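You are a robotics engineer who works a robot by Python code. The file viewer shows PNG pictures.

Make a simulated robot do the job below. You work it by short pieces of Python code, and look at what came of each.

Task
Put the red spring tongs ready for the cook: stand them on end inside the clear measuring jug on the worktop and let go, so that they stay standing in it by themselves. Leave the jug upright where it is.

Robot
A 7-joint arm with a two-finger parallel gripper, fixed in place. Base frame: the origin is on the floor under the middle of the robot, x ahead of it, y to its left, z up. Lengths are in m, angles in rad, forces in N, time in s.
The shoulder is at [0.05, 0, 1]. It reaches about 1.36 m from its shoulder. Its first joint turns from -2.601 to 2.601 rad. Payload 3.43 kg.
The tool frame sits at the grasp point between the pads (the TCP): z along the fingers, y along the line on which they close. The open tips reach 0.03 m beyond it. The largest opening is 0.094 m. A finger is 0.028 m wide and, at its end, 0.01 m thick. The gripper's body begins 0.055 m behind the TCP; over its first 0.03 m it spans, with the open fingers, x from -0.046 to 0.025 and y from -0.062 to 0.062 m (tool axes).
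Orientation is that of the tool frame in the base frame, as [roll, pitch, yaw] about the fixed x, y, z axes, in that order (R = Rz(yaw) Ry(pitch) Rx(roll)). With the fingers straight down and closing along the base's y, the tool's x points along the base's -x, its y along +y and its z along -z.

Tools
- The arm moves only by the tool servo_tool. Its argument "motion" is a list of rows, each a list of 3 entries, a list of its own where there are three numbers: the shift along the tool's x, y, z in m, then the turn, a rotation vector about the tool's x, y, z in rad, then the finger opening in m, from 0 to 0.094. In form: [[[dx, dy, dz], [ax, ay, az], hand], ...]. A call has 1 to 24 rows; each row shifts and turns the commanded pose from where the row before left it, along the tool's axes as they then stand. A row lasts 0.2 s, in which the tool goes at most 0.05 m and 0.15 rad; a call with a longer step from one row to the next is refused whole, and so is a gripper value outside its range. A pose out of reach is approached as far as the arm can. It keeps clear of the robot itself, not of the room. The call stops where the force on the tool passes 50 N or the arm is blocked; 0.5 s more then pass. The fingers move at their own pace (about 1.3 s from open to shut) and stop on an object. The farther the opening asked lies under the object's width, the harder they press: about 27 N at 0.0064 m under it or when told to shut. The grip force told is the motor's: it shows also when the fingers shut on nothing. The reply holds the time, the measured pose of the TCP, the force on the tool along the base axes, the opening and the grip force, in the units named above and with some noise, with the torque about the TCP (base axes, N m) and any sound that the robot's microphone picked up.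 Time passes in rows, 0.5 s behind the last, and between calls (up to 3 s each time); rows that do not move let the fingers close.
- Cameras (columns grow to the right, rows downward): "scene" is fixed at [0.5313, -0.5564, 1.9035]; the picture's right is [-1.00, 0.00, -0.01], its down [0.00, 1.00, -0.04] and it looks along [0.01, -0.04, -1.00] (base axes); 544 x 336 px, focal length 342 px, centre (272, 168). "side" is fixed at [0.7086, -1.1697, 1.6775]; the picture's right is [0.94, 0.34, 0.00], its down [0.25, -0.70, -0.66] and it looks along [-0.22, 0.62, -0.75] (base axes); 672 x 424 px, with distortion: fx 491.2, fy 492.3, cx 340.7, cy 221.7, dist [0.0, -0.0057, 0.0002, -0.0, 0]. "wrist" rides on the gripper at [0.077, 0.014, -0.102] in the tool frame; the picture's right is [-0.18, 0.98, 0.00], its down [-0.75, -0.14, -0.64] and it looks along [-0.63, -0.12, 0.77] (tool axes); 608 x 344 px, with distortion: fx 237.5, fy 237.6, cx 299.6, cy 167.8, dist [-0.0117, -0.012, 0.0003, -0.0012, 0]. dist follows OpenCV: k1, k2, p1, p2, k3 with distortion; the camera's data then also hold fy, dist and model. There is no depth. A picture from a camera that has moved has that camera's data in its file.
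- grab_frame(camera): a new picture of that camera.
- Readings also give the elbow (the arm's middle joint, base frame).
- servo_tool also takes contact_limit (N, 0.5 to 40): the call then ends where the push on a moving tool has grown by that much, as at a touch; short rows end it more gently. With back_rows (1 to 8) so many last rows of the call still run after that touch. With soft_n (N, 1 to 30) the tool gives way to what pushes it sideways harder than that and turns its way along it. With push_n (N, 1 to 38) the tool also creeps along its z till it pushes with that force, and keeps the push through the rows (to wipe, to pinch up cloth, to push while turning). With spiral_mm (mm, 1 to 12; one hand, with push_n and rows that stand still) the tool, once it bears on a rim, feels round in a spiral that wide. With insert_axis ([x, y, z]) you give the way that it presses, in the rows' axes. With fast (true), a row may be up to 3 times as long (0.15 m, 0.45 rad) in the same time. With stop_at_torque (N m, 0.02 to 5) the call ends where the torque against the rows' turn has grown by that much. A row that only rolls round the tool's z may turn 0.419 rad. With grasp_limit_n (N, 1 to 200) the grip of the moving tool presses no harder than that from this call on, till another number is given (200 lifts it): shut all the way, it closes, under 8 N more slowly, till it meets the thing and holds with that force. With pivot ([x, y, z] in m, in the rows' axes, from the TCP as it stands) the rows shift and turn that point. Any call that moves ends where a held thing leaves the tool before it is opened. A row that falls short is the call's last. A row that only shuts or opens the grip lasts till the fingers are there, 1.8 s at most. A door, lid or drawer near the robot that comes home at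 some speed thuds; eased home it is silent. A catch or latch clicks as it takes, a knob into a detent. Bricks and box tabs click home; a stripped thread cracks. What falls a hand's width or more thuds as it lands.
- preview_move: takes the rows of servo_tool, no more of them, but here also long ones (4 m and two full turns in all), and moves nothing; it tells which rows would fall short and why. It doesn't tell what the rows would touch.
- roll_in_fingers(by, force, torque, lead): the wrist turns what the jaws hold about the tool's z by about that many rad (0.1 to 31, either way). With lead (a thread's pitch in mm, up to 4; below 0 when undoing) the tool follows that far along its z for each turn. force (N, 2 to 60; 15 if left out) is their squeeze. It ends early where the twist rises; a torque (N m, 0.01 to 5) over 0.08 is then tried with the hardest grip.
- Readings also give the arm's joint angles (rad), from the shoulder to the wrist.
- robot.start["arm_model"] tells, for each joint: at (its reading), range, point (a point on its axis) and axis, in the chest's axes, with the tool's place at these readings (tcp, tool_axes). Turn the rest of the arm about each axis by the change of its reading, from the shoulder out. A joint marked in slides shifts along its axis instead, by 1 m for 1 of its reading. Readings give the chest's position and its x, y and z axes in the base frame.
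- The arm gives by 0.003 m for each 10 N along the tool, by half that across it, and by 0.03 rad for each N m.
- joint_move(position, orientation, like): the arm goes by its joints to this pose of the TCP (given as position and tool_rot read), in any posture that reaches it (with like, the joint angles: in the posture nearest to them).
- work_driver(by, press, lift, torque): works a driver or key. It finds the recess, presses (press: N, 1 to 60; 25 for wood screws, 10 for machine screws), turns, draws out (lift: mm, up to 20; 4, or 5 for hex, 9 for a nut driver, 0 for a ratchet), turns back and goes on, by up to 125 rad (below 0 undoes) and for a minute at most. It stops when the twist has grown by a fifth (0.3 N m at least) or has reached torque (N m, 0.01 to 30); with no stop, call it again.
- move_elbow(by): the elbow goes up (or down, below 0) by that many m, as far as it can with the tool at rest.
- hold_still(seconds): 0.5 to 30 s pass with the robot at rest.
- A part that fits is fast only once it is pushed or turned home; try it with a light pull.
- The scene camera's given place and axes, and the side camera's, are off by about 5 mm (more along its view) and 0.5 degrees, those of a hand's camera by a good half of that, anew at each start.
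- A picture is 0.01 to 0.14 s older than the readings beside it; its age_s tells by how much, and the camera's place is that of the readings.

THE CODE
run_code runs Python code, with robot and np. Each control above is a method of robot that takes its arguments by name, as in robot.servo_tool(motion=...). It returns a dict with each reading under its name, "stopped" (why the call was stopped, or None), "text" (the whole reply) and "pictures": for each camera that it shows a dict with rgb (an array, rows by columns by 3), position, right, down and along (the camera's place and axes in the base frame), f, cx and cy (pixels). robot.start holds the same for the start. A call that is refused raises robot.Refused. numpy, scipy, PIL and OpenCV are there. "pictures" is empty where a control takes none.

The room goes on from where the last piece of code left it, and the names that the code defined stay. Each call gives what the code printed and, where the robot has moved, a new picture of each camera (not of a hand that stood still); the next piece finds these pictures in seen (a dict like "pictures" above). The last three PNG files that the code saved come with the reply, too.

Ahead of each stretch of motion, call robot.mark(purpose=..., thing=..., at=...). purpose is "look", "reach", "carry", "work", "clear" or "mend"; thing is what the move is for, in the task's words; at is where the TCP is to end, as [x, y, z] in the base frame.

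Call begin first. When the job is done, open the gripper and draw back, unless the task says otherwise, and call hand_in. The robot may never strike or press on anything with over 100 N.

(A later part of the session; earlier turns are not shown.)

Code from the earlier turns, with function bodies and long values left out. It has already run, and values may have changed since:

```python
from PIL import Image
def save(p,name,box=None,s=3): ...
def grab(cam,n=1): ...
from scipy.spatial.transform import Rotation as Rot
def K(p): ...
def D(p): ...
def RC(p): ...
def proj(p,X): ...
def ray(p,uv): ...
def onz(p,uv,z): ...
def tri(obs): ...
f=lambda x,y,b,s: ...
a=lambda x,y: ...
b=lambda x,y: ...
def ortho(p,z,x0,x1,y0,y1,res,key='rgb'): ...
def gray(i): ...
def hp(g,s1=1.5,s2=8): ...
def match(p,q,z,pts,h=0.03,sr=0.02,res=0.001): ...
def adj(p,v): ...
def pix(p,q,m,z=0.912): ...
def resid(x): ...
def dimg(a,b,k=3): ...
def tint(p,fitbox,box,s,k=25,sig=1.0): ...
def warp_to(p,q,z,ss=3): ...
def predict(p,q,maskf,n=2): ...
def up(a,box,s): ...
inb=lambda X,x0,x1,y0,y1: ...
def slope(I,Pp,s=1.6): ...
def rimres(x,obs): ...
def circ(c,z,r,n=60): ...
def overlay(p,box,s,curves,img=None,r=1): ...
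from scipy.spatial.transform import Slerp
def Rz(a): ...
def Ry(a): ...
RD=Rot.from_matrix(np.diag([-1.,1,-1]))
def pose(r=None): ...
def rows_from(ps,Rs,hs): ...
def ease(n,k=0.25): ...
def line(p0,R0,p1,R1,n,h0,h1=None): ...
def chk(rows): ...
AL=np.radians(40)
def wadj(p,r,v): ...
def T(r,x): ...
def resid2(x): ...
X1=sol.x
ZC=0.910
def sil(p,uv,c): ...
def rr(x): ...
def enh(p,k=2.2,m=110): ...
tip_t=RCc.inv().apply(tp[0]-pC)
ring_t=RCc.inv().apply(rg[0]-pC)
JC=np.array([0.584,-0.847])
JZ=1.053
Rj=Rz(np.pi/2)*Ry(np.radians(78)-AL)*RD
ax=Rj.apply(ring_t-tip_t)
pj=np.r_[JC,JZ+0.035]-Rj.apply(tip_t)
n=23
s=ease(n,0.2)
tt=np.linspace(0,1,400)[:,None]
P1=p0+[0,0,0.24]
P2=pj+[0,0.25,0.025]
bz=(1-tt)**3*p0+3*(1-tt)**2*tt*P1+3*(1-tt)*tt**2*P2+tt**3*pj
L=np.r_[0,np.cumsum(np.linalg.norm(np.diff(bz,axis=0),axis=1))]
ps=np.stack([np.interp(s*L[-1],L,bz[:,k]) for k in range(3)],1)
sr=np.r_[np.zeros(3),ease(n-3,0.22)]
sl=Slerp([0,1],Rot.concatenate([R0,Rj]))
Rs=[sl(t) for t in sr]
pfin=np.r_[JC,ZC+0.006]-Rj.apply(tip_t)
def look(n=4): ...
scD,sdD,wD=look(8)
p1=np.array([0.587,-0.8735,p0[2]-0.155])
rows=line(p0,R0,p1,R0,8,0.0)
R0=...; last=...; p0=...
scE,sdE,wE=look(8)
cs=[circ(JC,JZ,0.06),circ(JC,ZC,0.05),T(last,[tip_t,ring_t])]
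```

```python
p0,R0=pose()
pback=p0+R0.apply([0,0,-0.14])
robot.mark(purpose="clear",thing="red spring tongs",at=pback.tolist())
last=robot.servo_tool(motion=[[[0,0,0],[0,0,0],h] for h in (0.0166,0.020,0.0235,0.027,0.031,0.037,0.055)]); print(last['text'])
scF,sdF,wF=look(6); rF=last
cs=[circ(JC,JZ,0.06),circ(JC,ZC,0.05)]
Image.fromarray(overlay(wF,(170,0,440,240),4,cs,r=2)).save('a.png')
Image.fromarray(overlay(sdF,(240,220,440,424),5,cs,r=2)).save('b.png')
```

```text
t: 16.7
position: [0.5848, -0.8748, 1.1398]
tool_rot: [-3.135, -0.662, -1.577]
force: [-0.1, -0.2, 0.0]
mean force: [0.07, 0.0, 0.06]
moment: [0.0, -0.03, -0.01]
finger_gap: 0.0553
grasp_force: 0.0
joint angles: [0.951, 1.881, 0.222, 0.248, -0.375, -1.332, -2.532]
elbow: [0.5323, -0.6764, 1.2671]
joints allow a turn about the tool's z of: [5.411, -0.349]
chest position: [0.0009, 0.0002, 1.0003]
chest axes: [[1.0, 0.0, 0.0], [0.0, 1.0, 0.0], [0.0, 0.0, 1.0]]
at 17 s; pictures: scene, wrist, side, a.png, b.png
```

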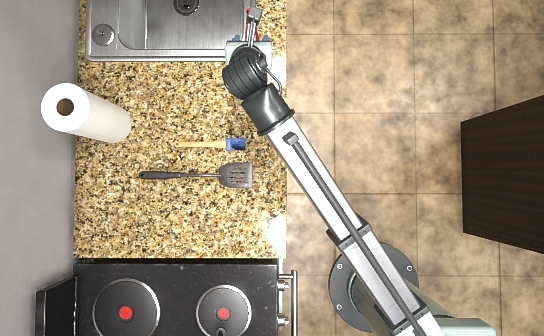

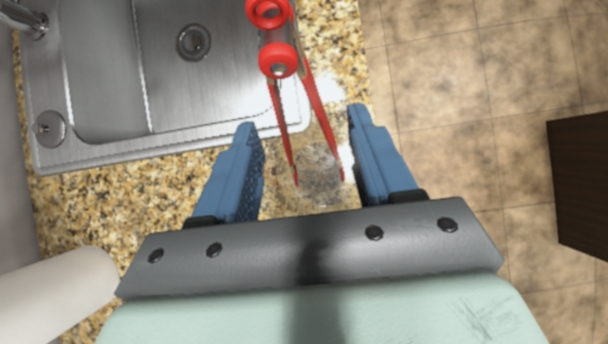

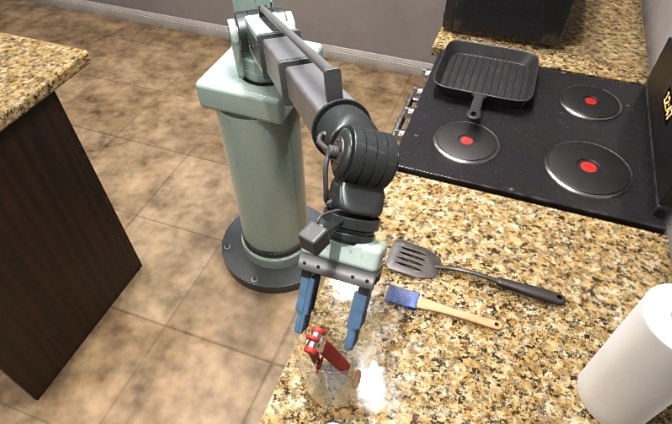

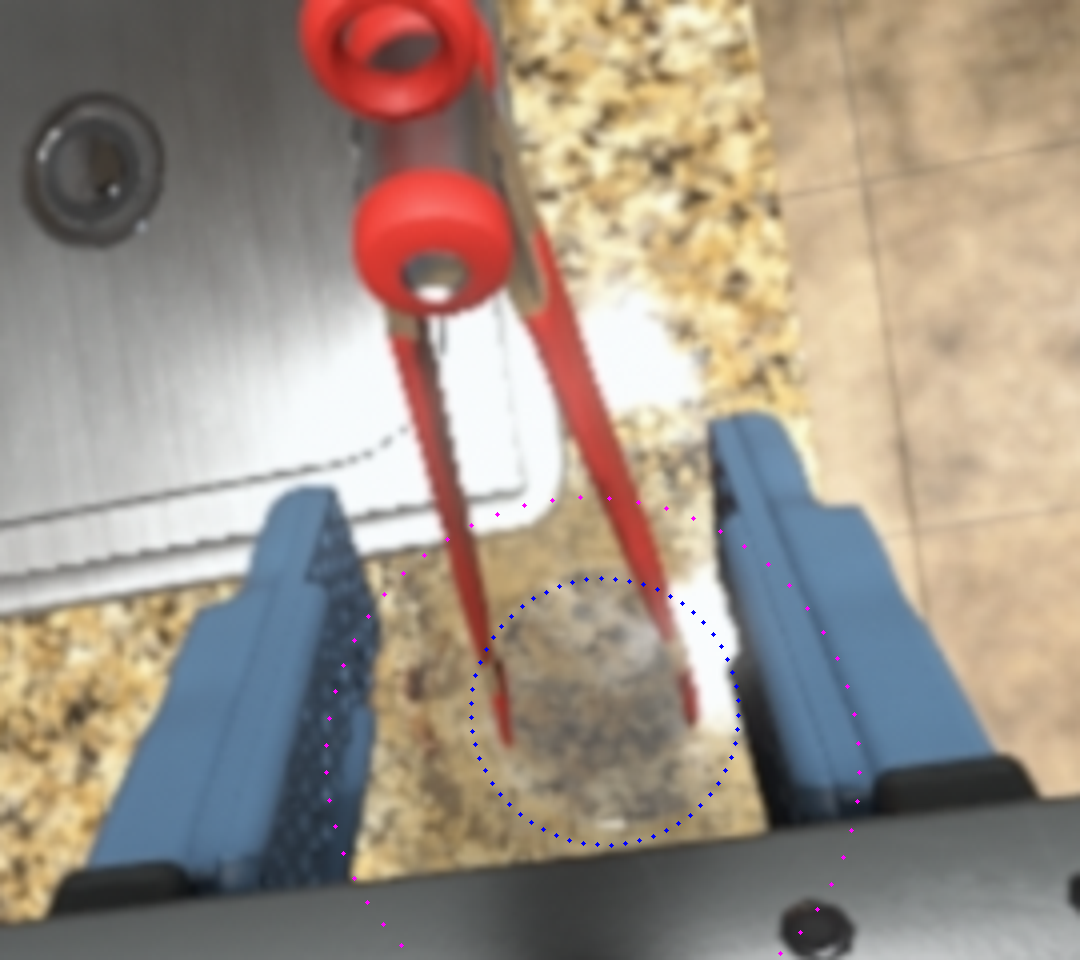

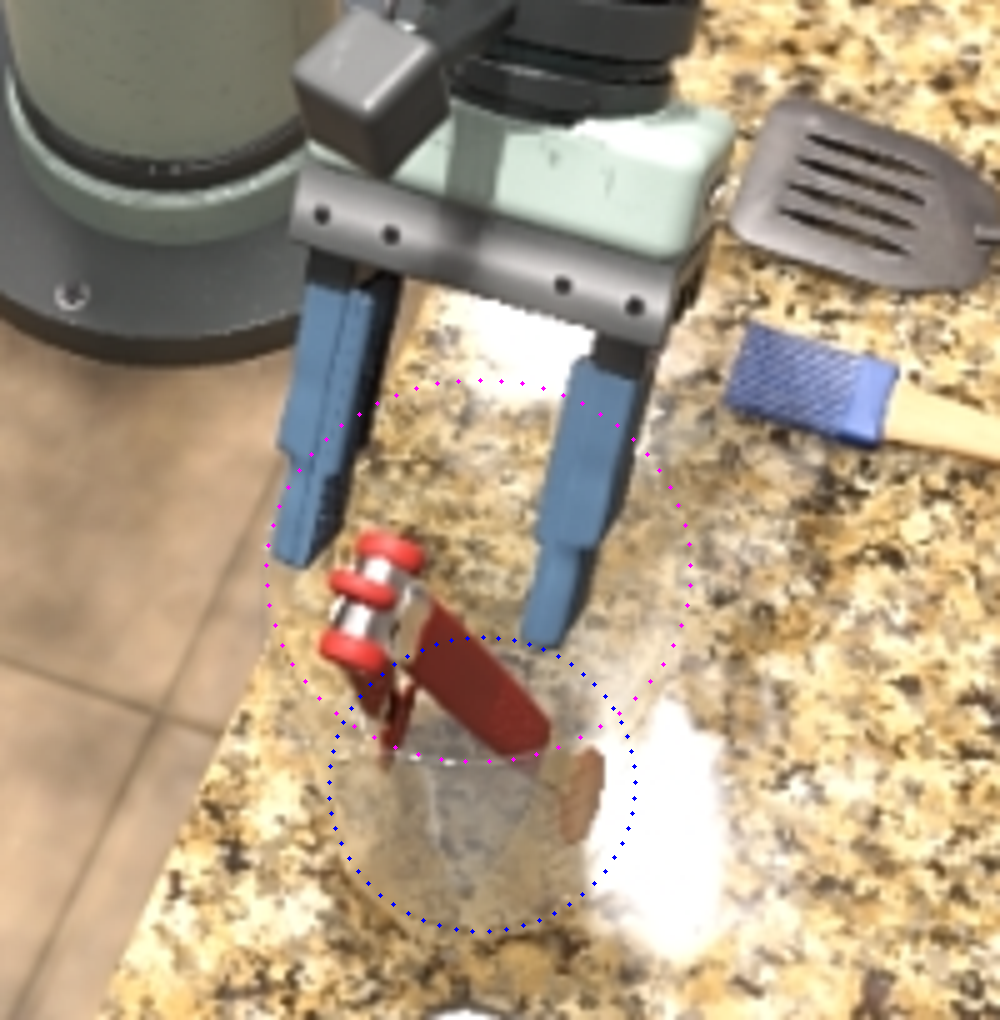

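```python
p0,R0=pose()
pback=p0+R0.apply([0,0,-0.17])
robot.mark(purpose="clear",thing="red spring tongs",at=pback.tolist())
rows=line(p0,R0,pback,R0,7,0.058,0.094); chk(rows)
last=robot.servo_tool(motion=rows); print(last['text'])
scG,sdG,wG=look(6)
cs=[circ(JC,JZ,0.06),circ(JC,ZC,0.05)]
Image.fromarray(overlay(wG,(220,0,400,170),6,cs,r=1)).save('a.png')
Image.fromarray(np.hstack([overlay(sdF,(270,280,410,424),5,cs),overlay(sdG,(270,280,410,424),5,cs)])).save('b.png')
Image.fromarray(overlay(scG,(170,0,330,140),6,cs,r=1)).save('c.png')
```

```text
7 rows; max step 0.0292 max turn 0.0
t: 18.6
position: [0.587, -0.7694, 1.2729]
tool_rot: [-3.141, -0.665, -1.575]
force: [0.1, 0.2, 0.1]
moment: [0.01, 0.0, 0.02]
finger_gap: 0.0912
grasp_force: 0.0
joint angles: [0.878, 2.044, 0.209, 0.234, -0.407, -1.508, -2.532]
elbow: [0.5283, -0.5758, 1.3864]
joints allow a turn about the tool's z of: [5.411, -0.349]
chest position: [0.0009, 0.0002, 1.0003]
chest axes: [[1.0, 0.0, 0.0], [0.0, 1.0, 0.0], [0.0, 0.0, 1.0]]
at 19 s; pictures: scene, wrist, side, a.png, b.png, c.png
```

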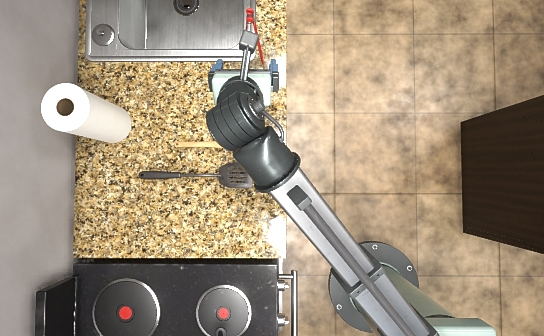

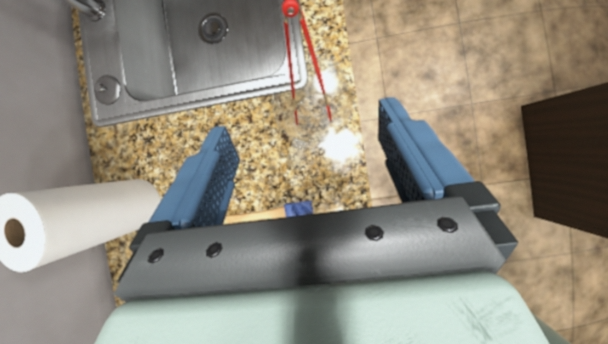

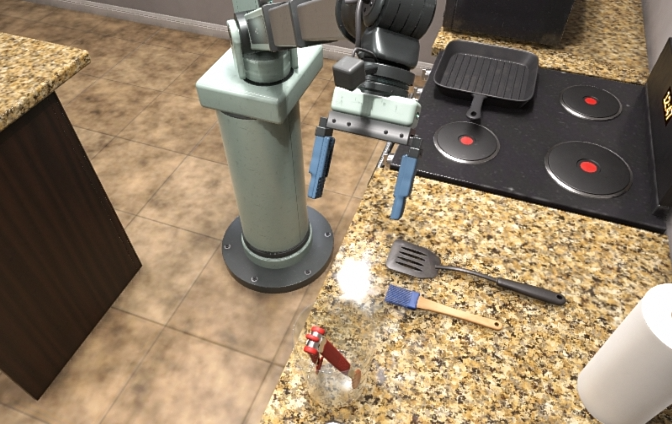

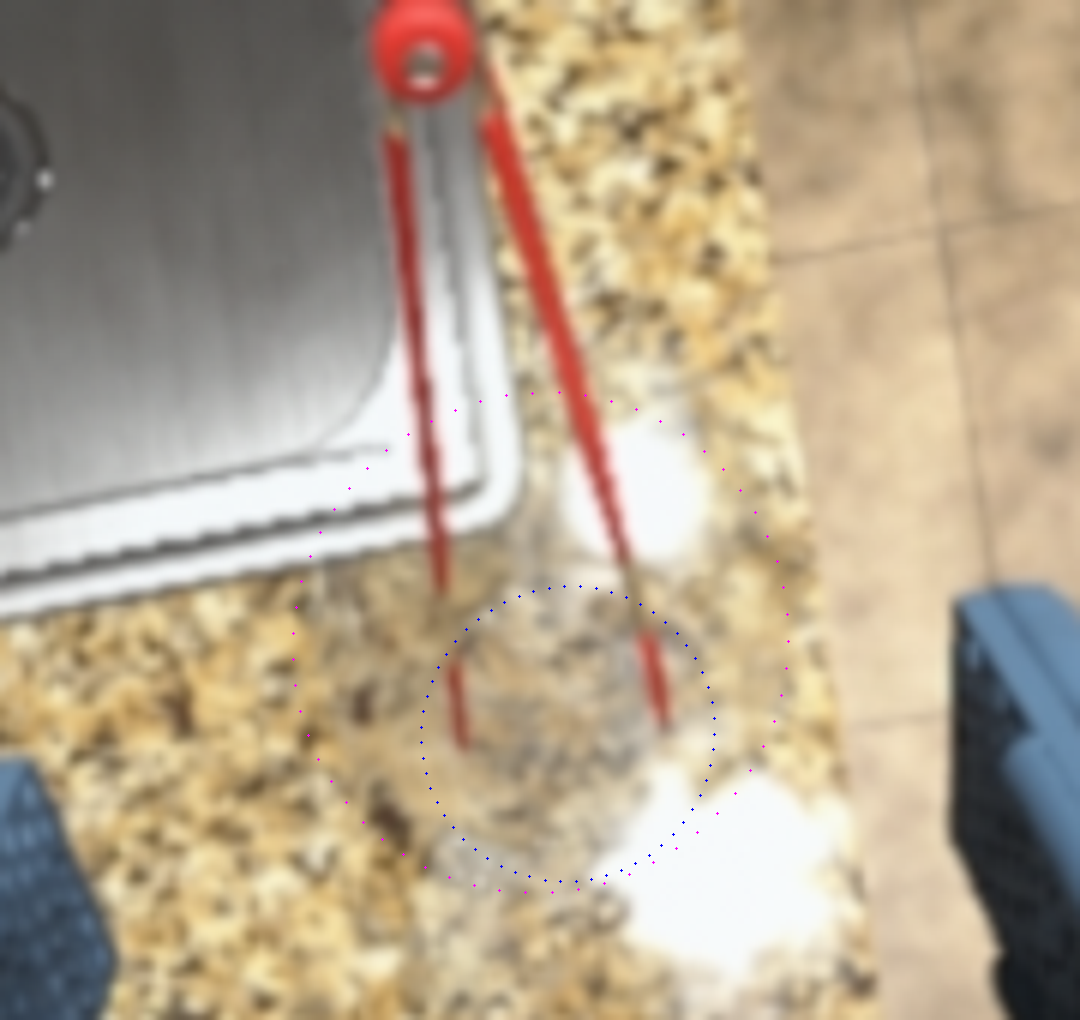

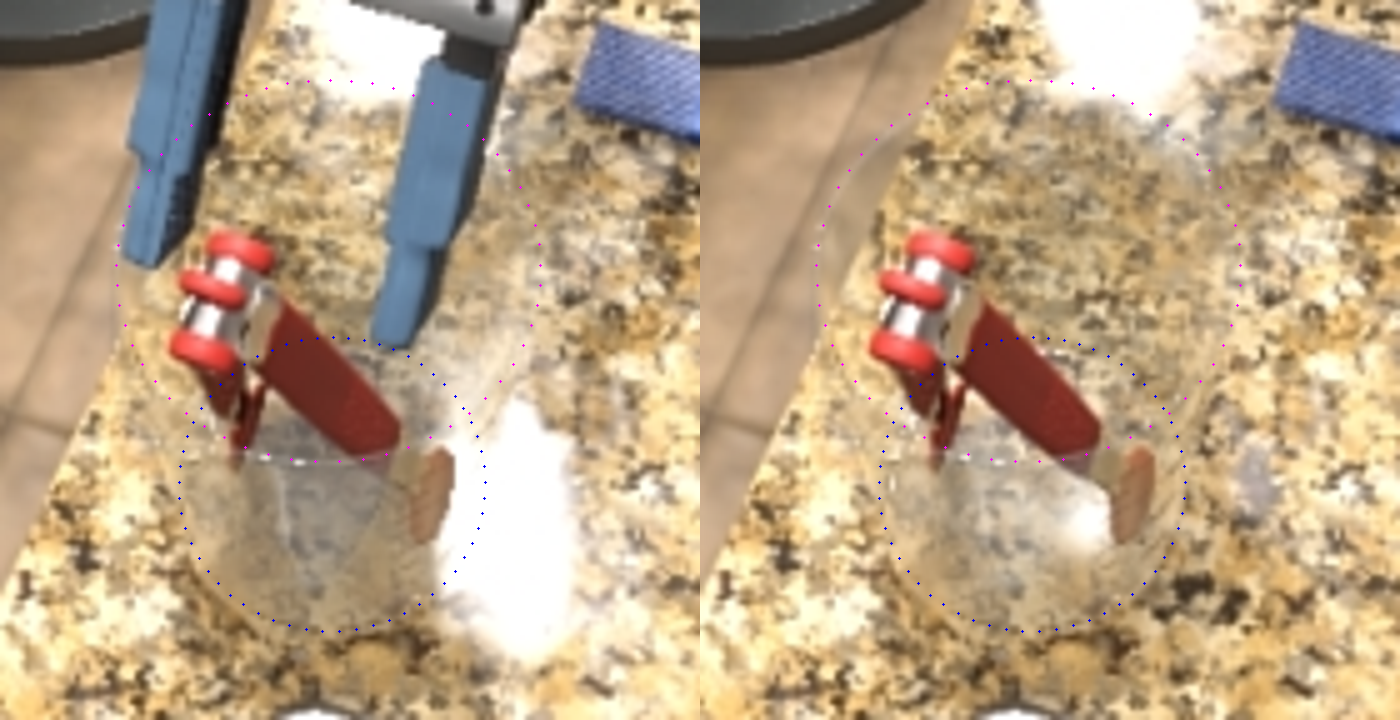

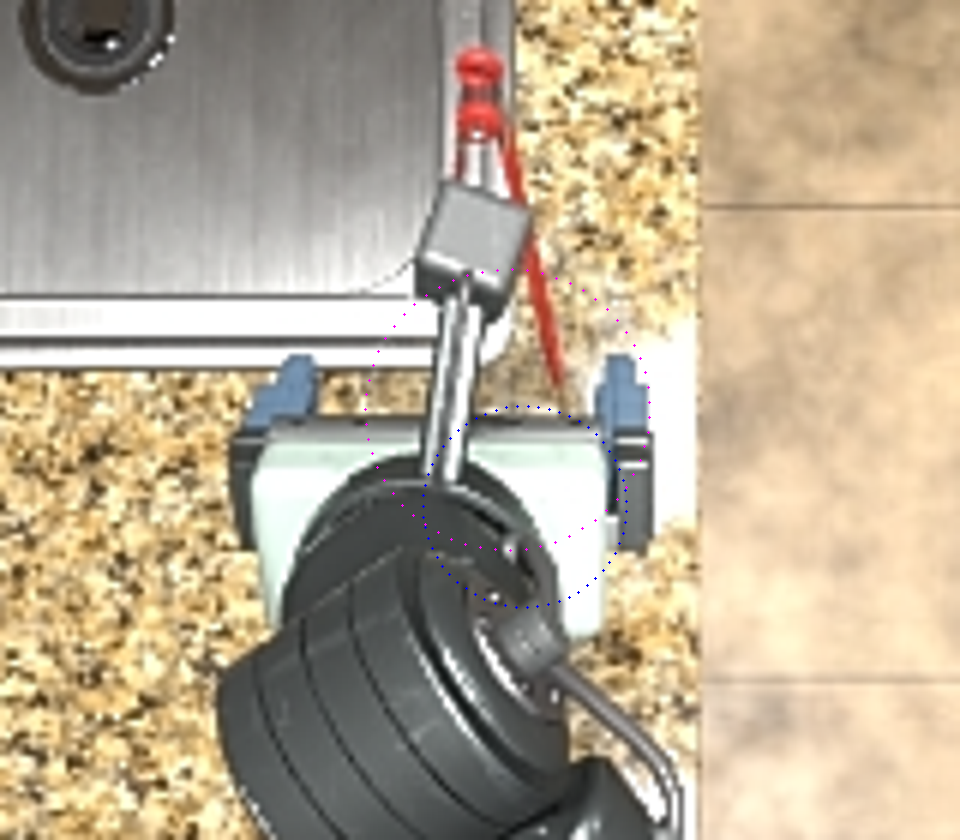

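Request:
hand_in()

```text
Handed in.
```

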